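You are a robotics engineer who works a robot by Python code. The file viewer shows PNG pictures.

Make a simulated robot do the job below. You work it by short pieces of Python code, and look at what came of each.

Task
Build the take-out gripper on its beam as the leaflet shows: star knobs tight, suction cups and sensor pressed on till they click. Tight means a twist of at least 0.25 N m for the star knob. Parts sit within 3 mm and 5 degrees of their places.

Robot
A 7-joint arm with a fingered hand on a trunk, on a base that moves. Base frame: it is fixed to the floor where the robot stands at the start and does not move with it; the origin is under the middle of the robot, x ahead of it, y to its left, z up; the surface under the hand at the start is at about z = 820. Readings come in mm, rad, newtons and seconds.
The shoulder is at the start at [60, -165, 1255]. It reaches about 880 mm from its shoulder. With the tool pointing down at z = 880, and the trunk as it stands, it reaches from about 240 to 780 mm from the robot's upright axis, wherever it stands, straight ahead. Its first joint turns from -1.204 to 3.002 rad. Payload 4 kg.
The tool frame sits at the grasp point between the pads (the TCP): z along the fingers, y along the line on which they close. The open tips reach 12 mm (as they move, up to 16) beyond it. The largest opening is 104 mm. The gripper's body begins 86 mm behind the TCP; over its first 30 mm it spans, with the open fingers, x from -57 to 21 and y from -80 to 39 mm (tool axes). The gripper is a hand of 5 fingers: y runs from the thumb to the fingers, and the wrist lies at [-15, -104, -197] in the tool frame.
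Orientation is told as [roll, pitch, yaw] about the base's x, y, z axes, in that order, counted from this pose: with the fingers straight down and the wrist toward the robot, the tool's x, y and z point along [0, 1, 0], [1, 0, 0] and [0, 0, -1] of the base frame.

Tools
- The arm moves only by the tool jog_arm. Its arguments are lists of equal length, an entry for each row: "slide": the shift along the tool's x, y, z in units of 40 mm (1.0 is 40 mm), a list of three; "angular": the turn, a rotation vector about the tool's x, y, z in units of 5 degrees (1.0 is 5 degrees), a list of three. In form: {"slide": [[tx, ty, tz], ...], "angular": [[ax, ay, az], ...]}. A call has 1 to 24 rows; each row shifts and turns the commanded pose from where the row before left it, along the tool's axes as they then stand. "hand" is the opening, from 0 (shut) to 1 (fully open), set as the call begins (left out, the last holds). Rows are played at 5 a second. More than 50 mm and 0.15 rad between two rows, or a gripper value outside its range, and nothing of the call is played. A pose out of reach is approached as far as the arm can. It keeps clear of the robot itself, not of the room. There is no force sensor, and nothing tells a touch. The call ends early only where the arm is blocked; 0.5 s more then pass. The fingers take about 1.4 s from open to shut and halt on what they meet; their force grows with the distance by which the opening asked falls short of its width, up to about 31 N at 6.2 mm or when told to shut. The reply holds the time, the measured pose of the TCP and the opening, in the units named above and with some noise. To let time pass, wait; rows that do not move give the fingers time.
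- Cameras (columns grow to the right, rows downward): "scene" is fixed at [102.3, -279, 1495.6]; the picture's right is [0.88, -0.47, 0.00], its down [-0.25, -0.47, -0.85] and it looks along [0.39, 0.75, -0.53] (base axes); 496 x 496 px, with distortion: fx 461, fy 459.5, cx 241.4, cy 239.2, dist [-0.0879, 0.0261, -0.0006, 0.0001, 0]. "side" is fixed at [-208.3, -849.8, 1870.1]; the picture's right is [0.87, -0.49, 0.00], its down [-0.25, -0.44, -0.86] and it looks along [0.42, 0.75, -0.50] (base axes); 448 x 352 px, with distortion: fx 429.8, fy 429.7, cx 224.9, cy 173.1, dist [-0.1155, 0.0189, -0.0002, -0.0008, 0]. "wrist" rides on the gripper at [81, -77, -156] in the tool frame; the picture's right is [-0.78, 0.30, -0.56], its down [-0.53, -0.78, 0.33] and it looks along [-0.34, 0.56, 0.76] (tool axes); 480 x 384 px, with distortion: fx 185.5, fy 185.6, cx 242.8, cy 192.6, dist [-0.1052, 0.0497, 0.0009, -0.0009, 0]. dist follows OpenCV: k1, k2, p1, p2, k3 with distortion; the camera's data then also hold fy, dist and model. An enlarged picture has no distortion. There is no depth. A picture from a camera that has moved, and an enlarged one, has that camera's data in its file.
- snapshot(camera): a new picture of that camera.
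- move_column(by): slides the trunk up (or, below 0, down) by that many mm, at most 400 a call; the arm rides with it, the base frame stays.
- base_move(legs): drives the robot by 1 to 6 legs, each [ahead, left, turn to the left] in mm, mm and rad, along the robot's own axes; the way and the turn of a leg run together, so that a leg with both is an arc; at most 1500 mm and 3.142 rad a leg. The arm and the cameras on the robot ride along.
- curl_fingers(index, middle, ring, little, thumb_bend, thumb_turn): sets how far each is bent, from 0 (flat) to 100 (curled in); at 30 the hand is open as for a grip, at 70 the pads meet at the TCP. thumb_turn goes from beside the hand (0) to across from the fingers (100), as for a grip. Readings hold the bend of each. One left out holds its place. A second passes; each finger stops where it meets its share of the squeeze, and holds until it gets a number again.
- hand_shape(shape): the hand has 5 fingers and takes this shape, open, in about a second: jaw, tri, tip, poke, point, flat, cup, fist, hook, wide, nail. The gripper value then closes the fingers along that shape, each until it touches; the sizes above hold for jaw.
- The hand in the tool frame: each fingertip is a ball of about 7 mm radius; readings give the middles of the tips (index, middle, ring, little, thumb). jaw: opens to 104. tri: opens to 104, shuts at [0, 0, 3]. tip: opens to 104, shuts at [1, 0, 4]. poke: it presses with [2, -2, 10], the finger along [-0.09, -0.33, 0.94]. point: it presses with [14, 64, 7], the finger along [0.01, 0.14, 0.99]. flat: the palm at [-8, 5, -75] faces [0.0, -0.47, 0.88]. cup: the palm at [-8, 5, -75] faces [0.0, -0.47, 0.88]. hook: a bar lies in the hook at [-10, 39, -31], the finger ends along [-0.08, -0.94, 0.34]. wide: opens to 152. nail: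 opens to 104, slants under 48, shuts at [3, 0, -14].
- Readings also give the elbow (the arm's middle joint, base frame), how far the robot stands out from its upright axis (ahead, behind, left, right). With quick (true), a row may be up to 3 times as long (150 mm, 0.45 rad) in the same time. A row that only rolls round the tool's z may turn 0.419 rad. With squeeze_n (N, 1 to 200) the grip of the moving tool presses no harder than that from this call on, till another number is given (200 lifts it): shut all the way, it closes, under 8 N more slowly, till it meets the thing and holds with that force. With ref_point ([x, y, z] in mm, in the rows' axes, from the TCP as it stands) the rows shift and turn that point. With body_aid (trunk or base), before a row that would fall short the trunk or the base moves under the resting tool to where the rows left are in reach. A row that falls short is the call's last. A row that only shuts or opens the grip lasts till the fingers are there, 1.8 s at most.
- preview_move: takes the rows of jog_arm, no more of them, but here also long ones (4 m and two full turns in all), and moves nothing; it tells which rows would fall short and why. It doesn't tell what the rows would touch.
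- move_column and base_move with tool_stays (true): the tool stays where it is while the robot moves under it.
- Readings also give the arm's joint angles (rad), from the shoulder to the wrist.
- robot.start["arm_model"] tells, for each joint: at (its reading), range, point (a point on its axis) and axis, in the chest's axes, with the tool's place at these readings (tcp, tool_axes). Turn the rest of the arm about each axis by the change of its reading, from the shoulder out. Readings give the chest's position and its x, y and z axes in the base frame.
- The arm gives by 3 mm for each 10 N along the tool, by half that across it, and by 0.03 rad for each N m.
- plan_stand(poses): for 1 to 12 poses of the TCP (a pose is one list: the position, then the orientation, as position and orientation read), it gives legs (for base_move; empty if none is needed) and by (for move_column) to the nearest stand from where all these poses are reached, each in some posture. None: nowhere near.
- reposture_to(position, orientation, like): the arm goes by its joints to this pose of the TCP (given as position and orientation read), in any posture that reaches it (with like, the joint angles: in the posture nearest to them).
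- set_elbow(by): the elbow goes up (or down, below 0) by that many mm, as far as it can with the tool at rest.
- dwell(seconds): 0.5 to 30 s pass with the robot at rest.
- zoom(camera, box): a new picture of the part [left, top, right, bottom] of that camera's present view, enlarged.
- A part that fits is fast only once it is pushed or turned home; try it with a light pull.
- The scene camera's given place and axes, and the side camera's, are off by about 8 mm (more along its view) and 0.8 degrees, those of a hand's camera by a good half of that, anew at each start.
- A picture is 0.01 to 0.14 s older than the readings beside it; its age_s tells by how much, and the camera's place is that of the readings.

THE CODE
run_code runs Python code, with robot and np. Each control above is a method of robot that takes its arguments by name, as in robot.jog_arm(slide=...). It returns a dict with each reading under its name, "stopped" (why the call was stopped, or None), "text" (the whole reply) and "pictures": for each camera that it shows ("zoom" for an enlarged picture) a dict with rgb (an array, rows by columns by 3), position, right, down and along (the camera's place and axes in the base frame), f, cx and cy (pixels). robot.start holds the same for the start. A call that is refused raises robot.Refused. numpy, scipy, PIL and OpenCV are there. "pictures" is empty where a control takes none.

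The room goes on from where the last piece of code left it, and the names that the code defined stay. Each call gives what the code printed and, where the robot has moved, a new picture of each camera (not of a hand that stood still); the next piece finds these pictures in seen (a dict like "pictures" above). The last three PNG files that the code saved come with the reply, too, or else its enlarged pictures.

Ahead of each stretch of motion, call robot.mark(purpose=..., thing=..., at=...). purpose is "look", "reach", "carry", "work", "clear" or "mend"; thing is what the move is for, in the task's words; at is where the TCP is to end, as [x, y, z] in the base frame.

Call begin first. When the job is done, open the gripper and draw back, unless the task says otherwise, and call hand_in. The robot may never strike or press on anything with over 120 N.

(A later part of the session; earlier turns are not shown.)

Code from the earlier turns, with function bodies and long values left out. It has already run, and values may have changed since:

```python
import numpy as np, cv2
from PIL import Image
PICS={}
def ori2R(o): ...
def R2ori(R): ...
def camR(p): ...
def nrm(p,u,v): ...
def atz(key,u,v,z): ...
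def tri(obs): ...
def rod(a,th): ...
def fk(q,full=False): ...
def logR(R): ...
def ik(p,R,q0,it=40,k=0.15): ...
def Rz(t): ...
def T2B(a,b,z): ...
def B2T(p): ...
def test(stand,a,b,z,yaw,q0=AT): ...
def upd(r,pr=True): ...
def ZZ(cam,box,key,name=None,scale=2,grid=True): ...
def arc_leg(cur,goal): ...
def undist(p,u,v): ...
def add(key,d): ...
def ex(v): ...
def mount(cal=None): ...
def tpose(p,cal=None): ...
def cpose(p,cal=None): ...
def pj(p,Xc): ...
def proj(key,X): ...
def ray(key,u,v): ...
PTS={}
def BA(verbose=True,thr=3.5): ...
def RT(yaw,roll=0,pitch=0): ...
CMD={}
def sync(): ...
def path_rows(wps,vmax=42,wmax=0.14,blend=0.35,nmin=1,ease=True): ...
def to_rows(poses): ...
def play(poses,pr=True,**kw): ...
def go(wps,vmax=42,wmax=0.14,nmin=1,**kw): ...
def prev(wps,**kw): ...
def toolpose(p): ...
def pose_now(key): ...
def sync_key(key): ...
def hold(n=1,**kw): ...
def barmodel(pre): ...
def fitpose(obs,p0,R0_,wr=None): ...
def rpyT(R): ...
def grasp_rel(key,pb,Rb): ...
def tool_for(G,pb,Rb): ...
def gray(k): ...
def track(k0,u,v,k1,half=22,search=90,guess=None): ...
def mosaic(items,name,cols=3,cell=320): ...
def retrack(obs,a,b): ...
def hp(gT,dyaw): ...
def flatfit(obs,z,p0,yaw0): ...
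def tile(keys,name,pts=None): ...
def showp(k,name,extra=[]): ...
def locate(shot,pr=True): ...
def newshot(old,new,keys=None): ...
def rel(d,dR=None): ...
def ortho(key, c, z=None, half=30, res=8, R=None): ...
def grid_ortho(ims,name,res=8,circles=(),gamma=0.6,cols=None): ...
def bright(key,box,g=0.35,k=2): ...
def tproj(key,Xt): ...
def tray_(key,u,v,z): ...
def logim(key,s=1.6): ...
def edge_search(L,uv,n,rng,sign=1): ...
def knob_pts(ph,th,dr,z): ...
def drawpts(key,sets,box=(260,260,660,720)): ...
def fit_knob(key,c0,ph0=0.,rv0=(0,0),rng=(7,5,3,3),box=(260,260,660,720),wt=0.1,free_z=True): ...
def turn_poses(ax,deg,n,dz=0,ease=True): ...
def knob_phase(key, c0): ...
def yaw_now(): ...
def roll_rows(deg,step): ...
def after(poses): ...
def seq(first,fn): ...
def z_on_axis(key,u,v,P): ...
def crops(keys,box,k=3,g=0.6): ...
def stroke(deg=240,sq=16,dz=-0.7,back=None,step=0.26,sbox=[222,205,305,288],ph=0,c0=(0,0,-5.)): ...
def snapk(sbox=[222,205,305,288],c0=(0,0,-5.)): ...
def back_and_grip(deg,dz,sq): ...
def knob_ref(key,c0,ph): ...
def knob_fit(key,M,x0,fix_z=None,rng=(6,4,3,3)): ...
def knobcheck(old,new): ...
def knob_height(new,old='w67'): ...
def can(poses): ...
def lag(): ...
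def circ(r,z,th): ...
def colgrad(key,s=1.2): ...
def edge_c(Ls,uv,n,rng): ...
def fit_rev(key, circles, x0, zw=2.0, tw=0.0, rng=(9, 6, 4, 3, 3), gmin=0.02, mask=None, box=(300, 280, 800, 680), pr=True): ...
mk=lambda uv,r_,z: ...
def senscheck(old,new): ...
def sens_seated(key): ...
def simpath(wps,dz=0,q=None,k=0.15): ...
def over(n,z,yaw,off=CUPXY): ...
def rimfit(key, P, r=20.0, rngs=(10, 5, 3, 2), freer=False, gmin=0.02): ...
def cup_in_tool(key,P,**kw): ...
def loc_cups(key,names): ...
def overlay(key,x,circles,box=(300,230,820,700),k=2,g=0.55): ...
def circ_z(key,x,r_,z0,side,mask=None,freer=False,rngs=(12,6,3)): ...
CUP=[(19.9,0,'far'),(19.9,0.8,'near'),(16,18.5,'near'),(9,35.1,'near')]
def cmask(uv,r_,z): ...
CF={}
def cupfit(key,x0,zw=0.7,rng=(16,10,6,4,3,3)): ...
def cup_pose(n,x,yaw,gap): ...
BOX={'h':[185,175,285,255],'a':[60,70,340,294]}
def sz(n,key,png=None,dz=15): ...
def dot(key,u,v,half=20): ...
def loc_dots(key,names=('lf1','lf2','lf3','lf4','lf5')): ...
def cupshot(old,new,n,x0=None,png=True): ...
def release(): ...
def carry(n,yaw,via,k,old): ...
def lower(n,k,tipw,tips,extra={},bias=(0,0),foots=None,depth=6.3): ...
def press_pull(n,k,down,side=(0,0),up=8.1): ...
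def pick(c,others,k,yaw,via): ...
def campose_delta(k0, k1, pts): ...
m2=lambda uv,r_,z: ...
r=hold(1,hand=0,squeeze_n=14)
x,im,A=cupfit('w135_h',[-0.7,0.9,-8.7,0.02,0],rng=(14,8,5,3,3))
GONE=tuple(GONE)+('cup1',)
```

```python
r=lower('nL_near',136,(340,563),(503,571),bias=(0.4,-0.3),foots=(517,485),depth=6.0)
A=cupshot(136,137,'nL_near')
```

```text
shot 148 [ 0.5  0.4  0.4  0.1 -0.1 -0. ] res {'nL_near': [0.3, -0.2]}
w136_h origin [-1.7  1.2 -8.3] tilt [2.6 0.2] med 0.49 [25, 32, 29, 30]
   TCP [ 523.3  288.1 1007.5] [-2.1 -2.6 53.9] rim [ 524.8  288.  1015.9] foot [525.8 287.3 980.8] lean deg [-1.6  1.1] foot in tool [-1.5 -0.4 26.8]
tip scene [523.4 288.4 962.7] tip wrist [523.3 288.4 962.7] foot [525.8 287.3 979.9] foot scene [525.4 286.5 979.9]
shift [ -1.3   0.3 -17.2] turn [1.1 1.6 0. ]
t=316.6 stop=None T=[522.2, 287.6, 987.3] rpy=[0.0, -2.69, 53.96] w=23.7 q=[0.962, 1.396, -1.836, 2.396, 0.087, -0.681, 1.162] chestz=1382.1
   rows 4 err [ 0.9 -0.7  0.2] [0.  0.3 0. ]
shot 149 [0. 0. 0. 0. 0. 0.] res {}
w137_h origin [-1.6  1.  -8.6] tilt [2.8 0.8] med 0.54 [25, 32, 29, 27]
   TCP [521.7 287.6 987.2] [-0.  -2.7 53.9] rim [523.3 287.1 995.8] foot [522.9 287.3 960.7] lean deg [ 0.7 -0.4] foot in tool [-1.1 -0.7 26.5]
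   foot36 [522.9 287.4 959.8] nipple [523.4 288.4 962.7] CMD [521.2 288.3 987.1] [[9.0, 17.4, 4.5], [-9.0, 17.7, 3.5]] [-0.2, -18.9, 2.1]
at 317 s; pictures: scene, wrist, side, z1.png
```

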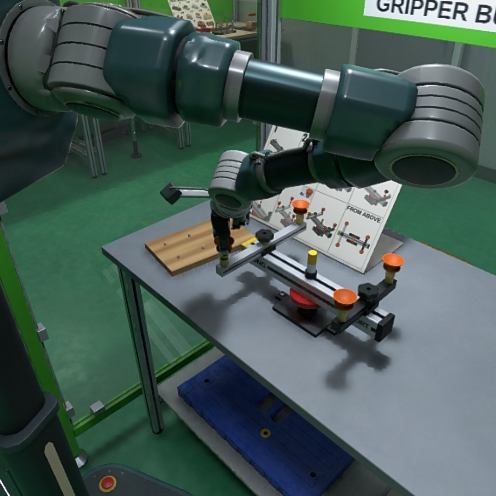

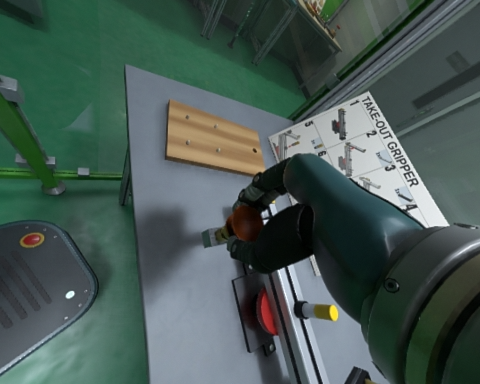

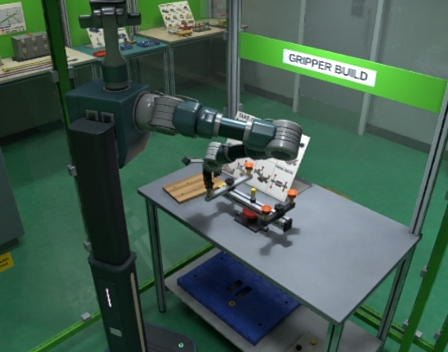

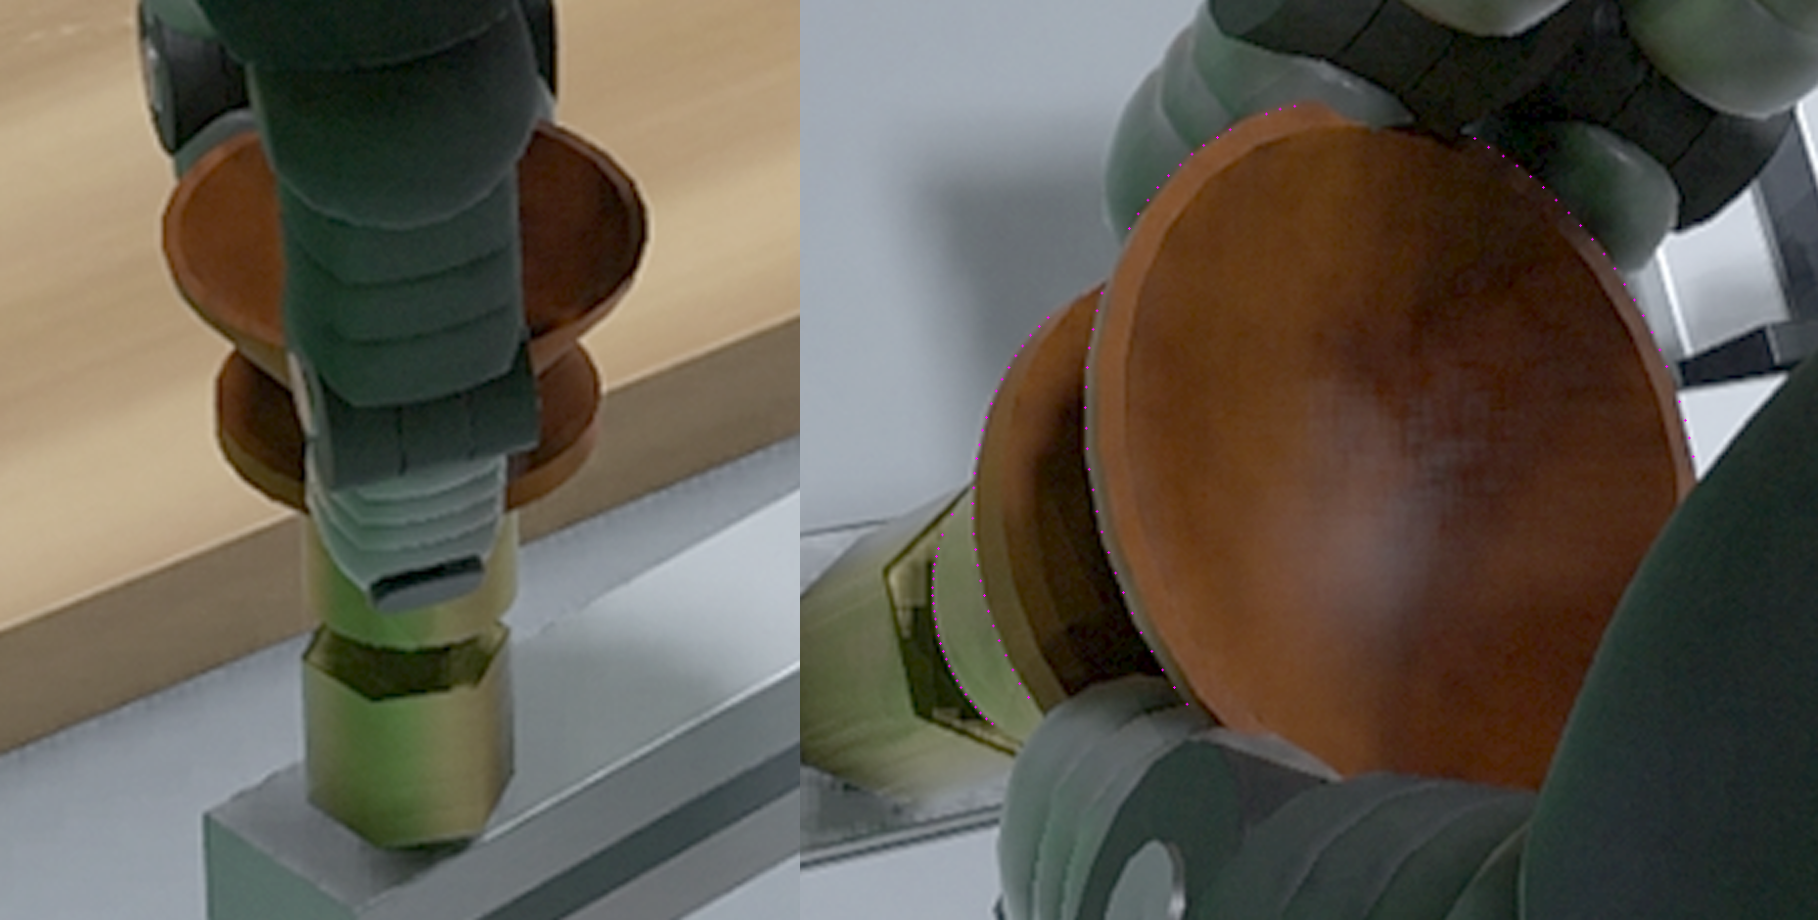

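```python
A=press_pull('nL_near',137,12.3,(0.3,0.6),up=8.6)
```

```text
t=317.8 stop=None T=[521.7, 289.2, 979.9] rpy=[-0.17, -2.98, 53.96] w=25.1 q=[0.941, 1.379, -1.833, 2.375, 0.054, -0.674, 1.183] chestz=1383.1
   rows 5 err [0.1 0.4 5.1] [0.2 0.  0. ]
shot 150 [0. 0. 0. 0. 0. 0.] res {}
w138_h origin [-1.5 -0.1 -9.7] tilt [2.6 0.1] med 0.51 [27, 32, 28, 24]
   TCP [521.6 289.5 979.3] [-0.2 -3.  54. ] rim [522.4 288.2 988.9] foot [522.6 288.3 953.8] lean deg [-0.3 -0.3] foot in tool [-1.4 -1.7 25.4]
   foot36 [522.6 288.3 952.9] nipple [523.4 288.4 962.7] CMD [521.5 288.9 974.8] [[7.4, 15.4, 4.4], [-9.0, 17.4, 2.7]] [-0.4, -21.1, 2.2]
t=318.7 stop=None T=[521.1, 288.8, 981.5] rpy=[-0.06, -2.64, 53.84] w=24.2 q=[0.944, 1.386, -1.831, 2.384, 0.07, -0.681, 1.173] chestz=1382.5
   rows 3 err [-0.4 -0.1 -1.9] [-0.   0.3 -0.1]
shot 151 [0. 0. 0. 0. 0. 0.] res {}
w139_h origin [-1.4  0.1 -8.6] tilt [2.2 0.1] med 0.49 [27, 32, 28, 25]
   TCP [521.7 288.4 981.3] [-0.1 -2.7 53.9] rim [522.6 287.3 990. ] foot [522.8 287.6 954.9] lean deg [-0.2 -0.3] foot in tool [-1.3 -1.3 26.4]
   foot36 [522.8 287.6 954. ] nipple [523.4 288.4 962.7] CMD [521.5 288.9 983.4] [[9.1, 15.9, 3.9], [-8.4, 18.2, 3.5]] [-0.6, -19.7, 1.7]
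at 319 s; pictures: scene, wrist, side, z2.png, z1.png
```

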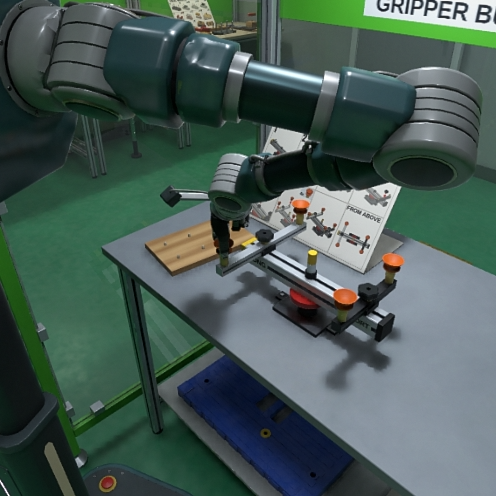

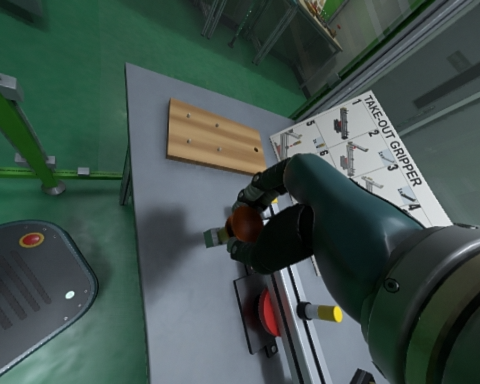

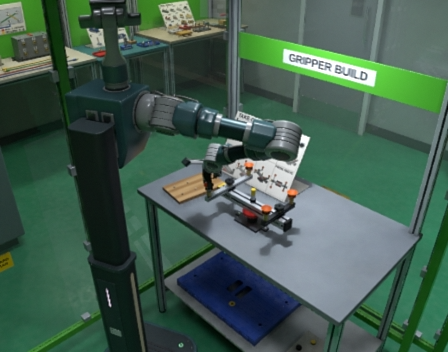

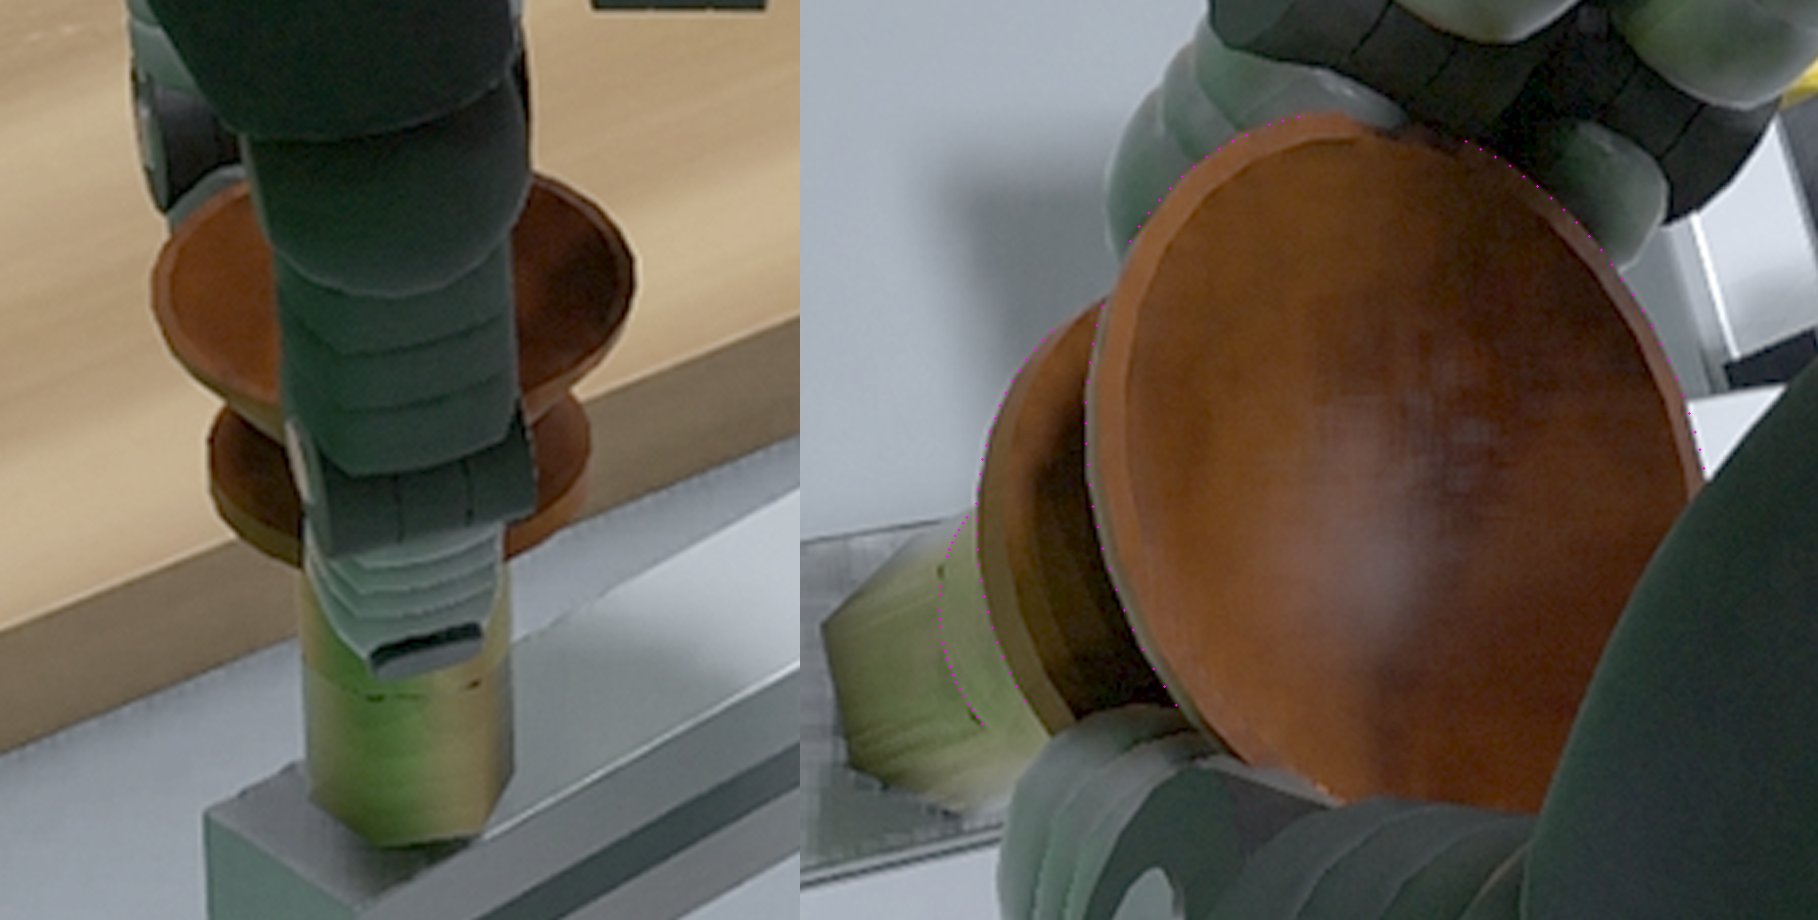

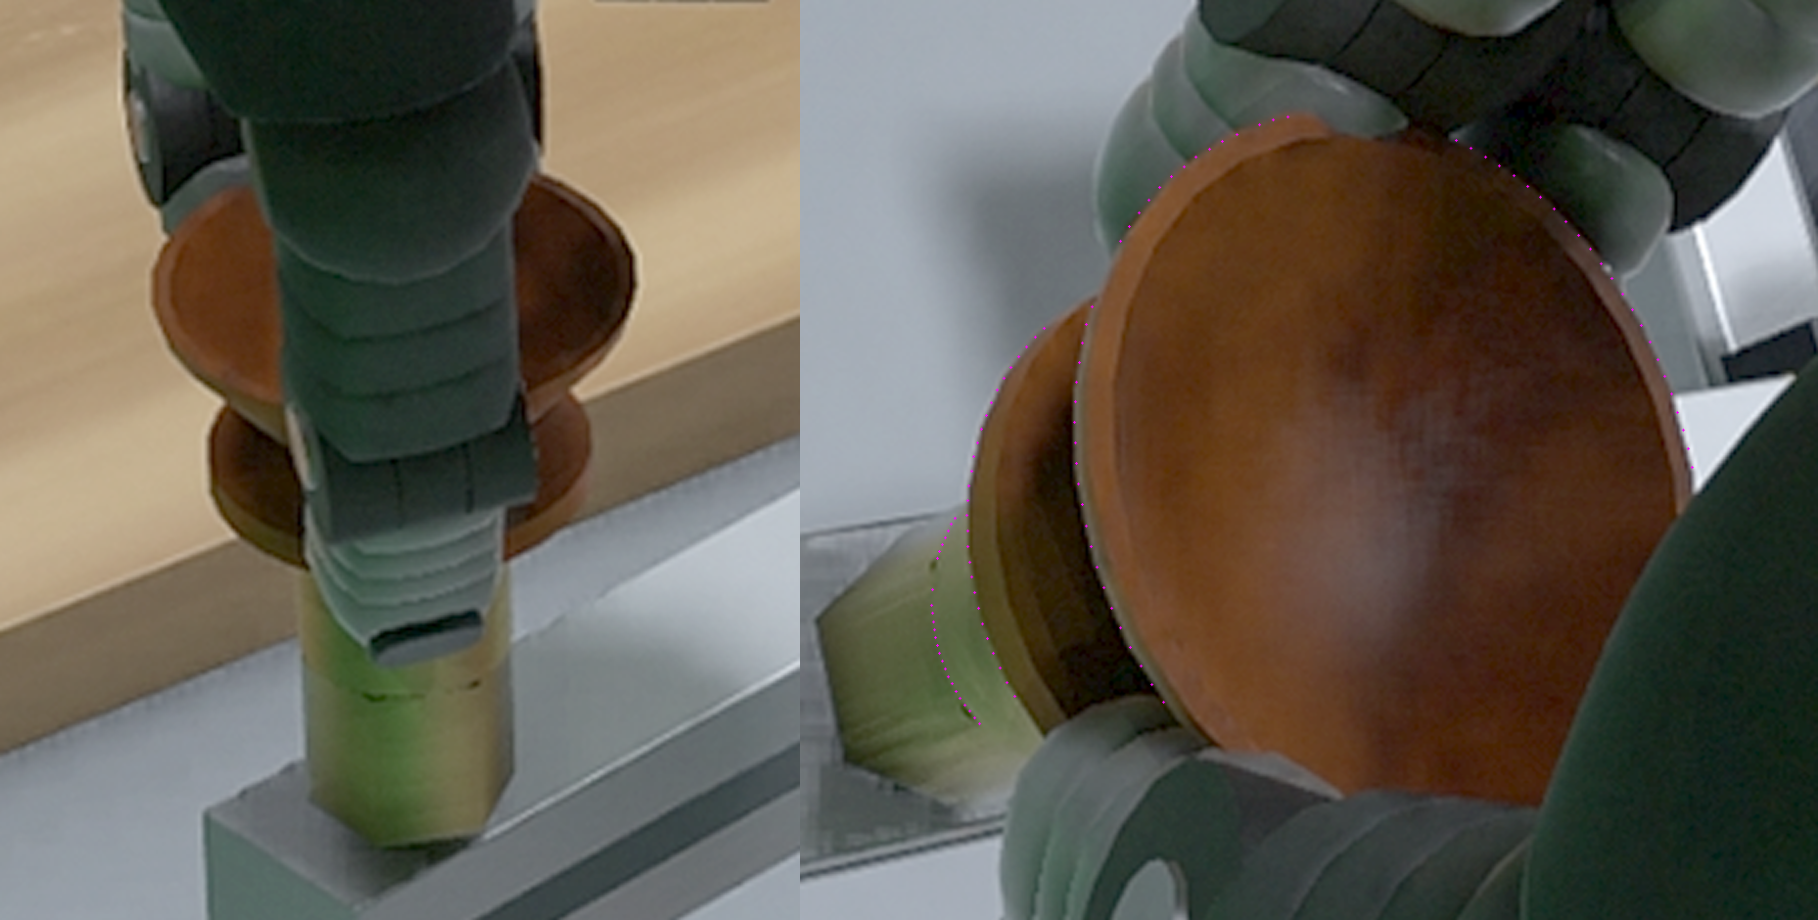

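```python
END=(T2B(560,480,1090),RT(50))
r=release()
ZZ('wrist',BOX['h'],'w140_h')
x,im=fit_rev('w140_h',CUP,CF['w139_h']+[0,0,1,0,0],mask=cmask,zw=0.05,rng=(16,10,6,4,3,3),box=(300,230,820,700));print('spring',x[:3]-CF['w139_h'][:3],np.degrees(x[3:]-CF['w139_h'][3:]))
if r['gripper_width']>50 and x[2]-CF['w139_h'][2]>0.4:
    wps=[(CMD['p']+[0,0,36],CMD['R'],16),(T2B(530,330,1036),RT(54),30),END+(40,)]
    rows=path_rows(wps);print([np.round(B2T(p),0).tolist() for p,R in rows])
    if can(rows):
        robot.mark(purpose='clear',thing='suction cup',at=END[0].tolist())
        r=play(rows,hand=0.8);print(B2T(np.array(r['elbow'])))
        ZZ('scene',[195,185,425,365],'s141','z1.png',grid=False)
        ZZ('side',[150,140,330,260],'d141','z2.png',grid=False)
```

```text
t=320.6 stop=None T=[521.7, 288.2, 982.4] rpy=[-0.06, -2.64, 54.01] w=57.1 q=[0.946, 1.386, -1.829, 2.386, 0.073, -0.682, 1.171] chestz=1383.2
   rows 1 err [ 0.2 -0.7 -1. ] [-0.   0.3  0.1]
w140_h origin [-0.7 -0.4 -7.5] tilt [2.2 0.1] med 0.49 [28, 30, 31, 25]
spring [ 0.7 -0.5  1.1] [-0.  -0.1]
[[522.0, 289.0, 991.0], [522.0, 289.0, 1007.0], [523.0, 297.0, 1021.0], [528.0, 321.0, 1032.0], [535.0, 354.0, 1045.0], [542.0, 390.0, 1057.0], [549.0, 426.0, 1070.0], [556.0, 462.0, 1083.0], [560.0, 480.0, 1090.0]]
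t=323.7 stop=None T=[563.4, 479.1, 1089.3] rpy=[0.23, 0.17, 50.12] w=82.8 q=[1.346, 0.778, -1.662, 2.243, 0.695, -1.187, 1.19] chestz=1381.6
   rows 9 err [ 3.4 -0.9 -0.7] [0.  0.3 0.1]
[ 593.6   85.1 1321.2]
at 324 s; pictures: scene, wrist, side, z1.png, z2.png
```

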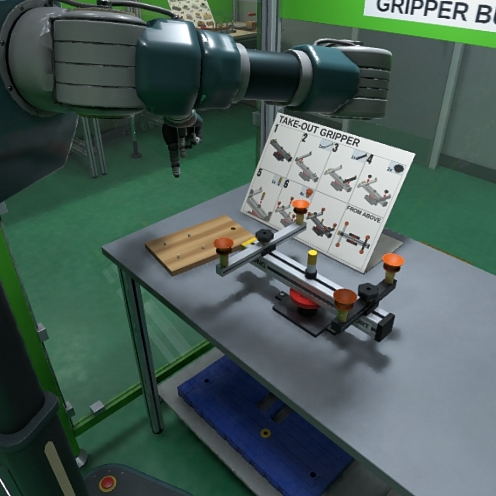

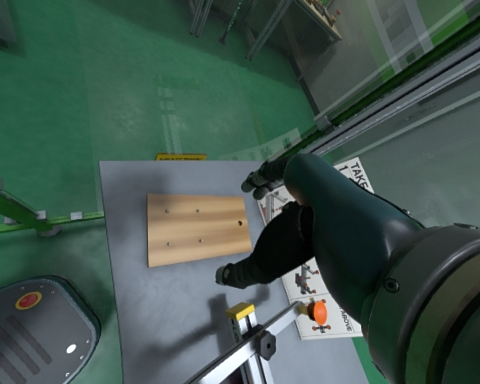

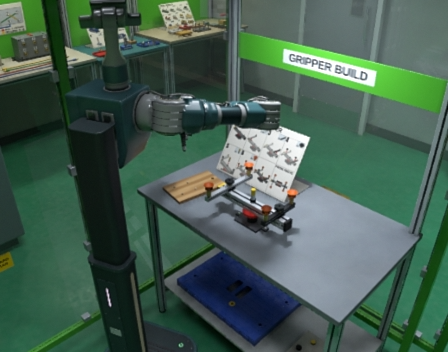

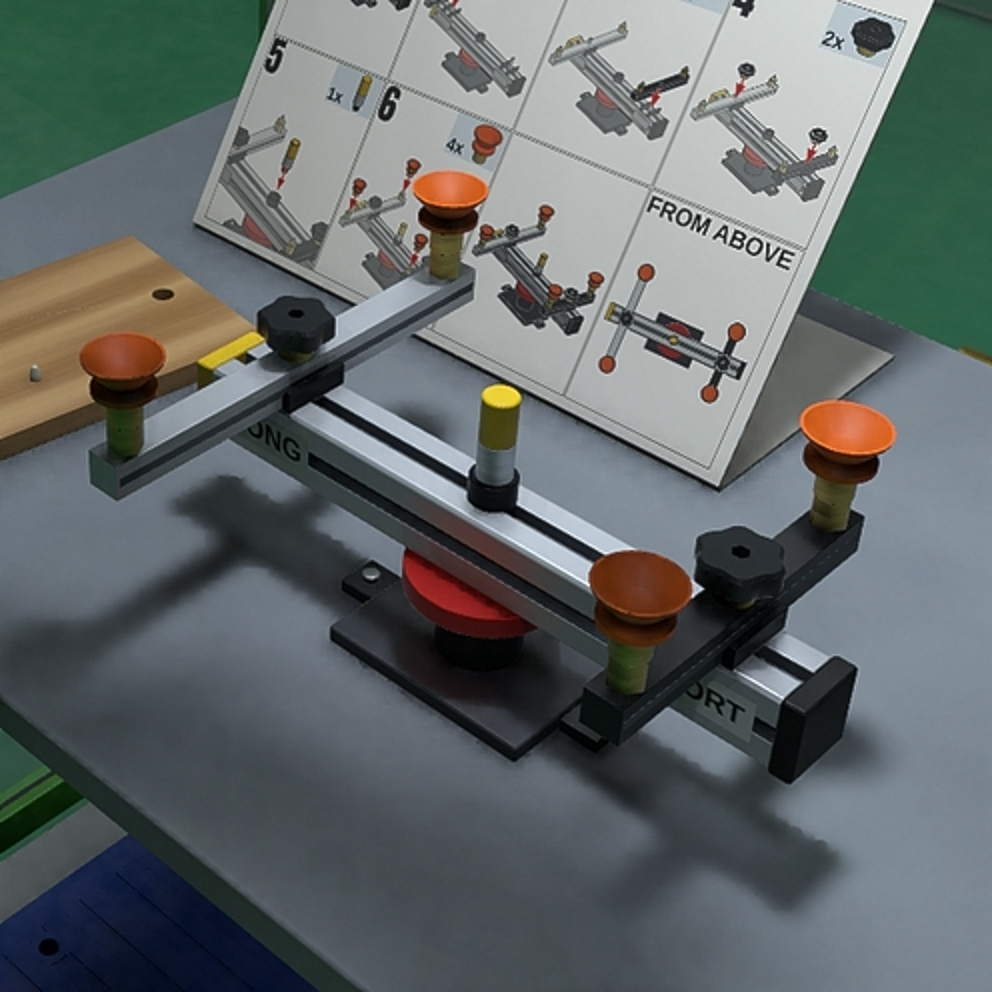

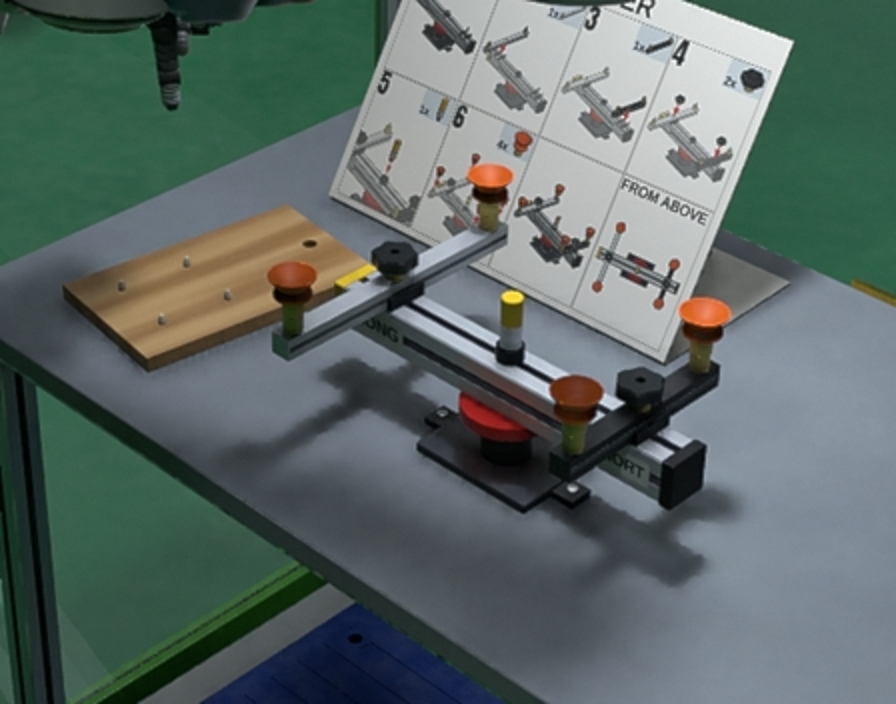

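```python
T=[]
for n,dz in [('nL_near',-2),('nL_far',-2),('nS_near',-2),('nS_far',-2),('sock',15),('kL',-14),('kS',-14)]:
    k='sF_'+n;sz(n,k);u,v=[int(c) for c in proj(k,PTS[n]+[0,0,dz])];u=min(max(u,200),790);v=min(max(v,230),760)
    T.append((255*(gray(k)[v-230:v+230,u-200:u+200]/255.)**0.6).astype(np.uint8))
    if n[0]=='n':
        X,rr,m,c=rimfit(k,PTS[n]+[0,0,27.3],r=19.9,rngs=(8,5,3));print(n,'rim',B2T(X),'nipple',B2T(PTS[n]),round(m,2),c)
T.append(np.zeros_like(T[0]))
Image.fromarray(np.vstack([np.hstack(T[:4]),np.hstack(T[4:])])).save('z1.png')
# knobs, sensor and bars against the picture taken before the cups went on
ZZ('scene',[205,225,405,345],'s142')
Image.fromarray(np.vstack([gray('s107')[230:800],gray('s142')[230:800]])).save('z2.png')
```

```text
nL_near rim [521.9 286.9 990. ] nipple [523.4 288.4 962.7] 0.09 80
nL_far rim [751.6 288.7 990. ] nipple [753.1 290.1 962.7] 0.3 86
nS_near rim [562.7  27.9 990. ] nipple [563.8  28.9 962.7] 0.43 85
nS_far rim [712.6  29.  990. ] nipple [713.8  29.1 962.7] 0.47 87
at 324 s; pictures: z1.png, z2.png
```

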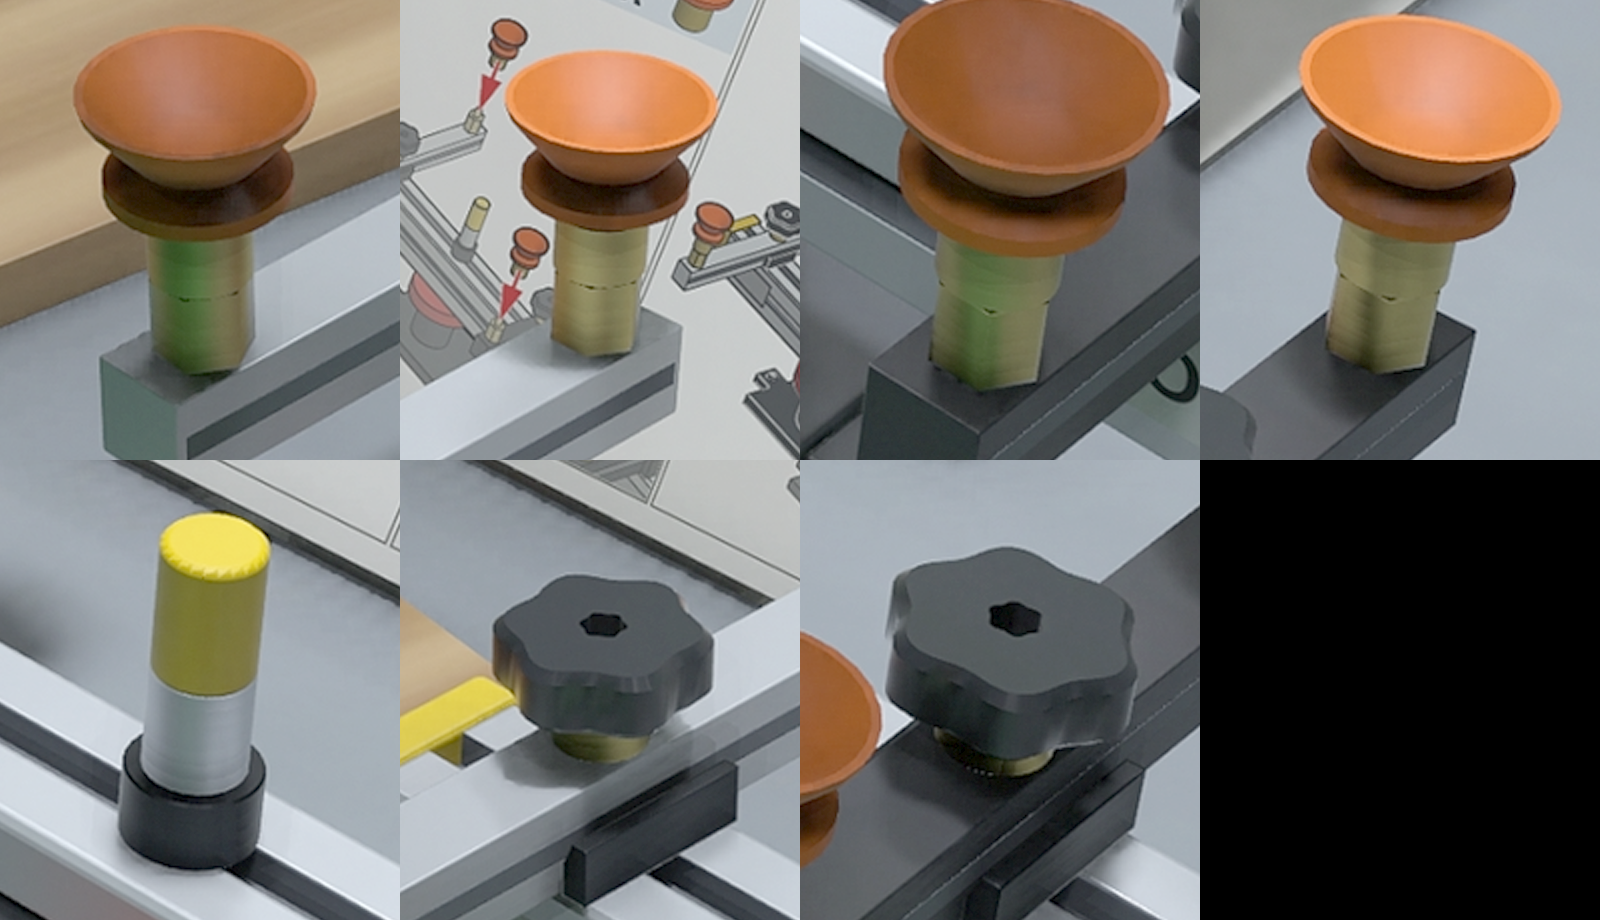

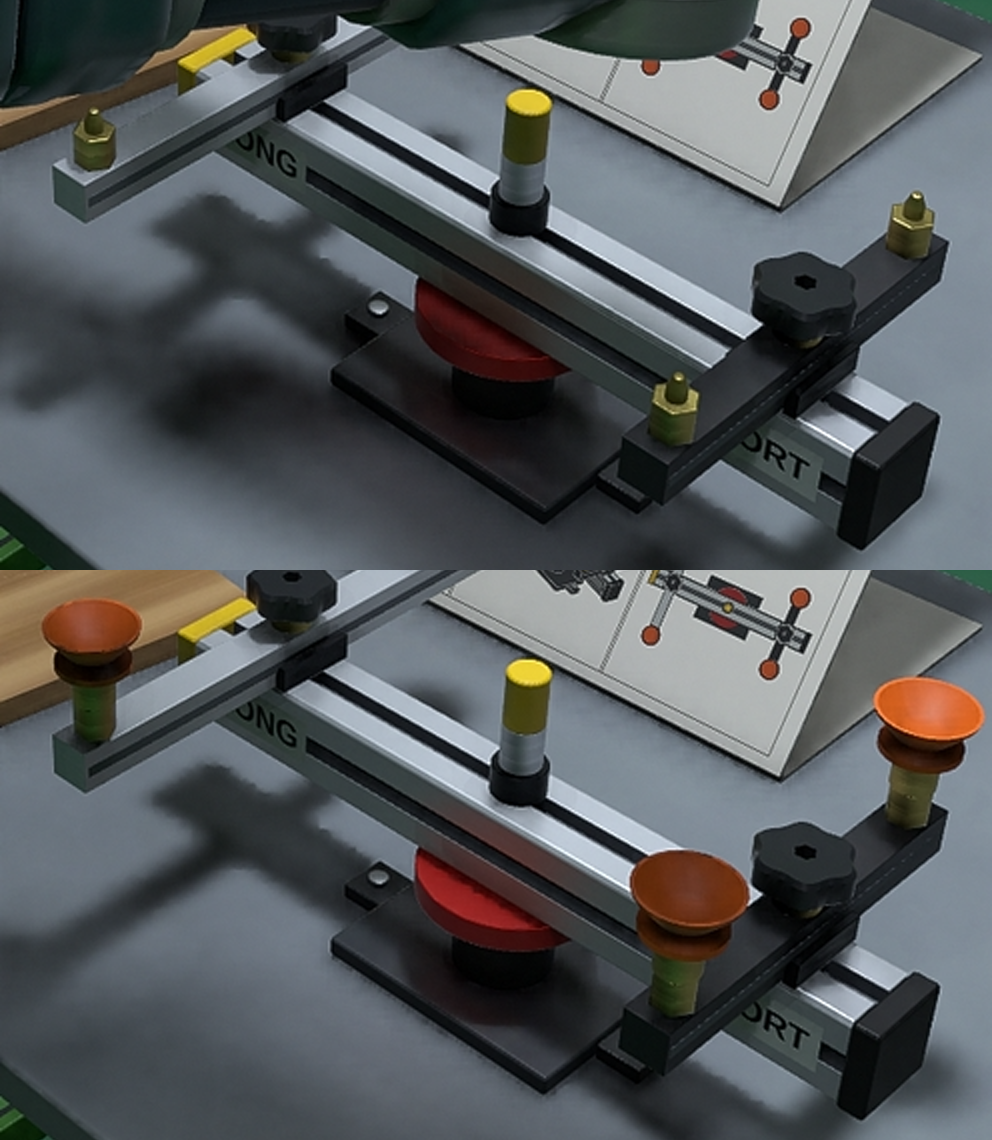

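Request:
hand_in()

```text
Handed in.
```

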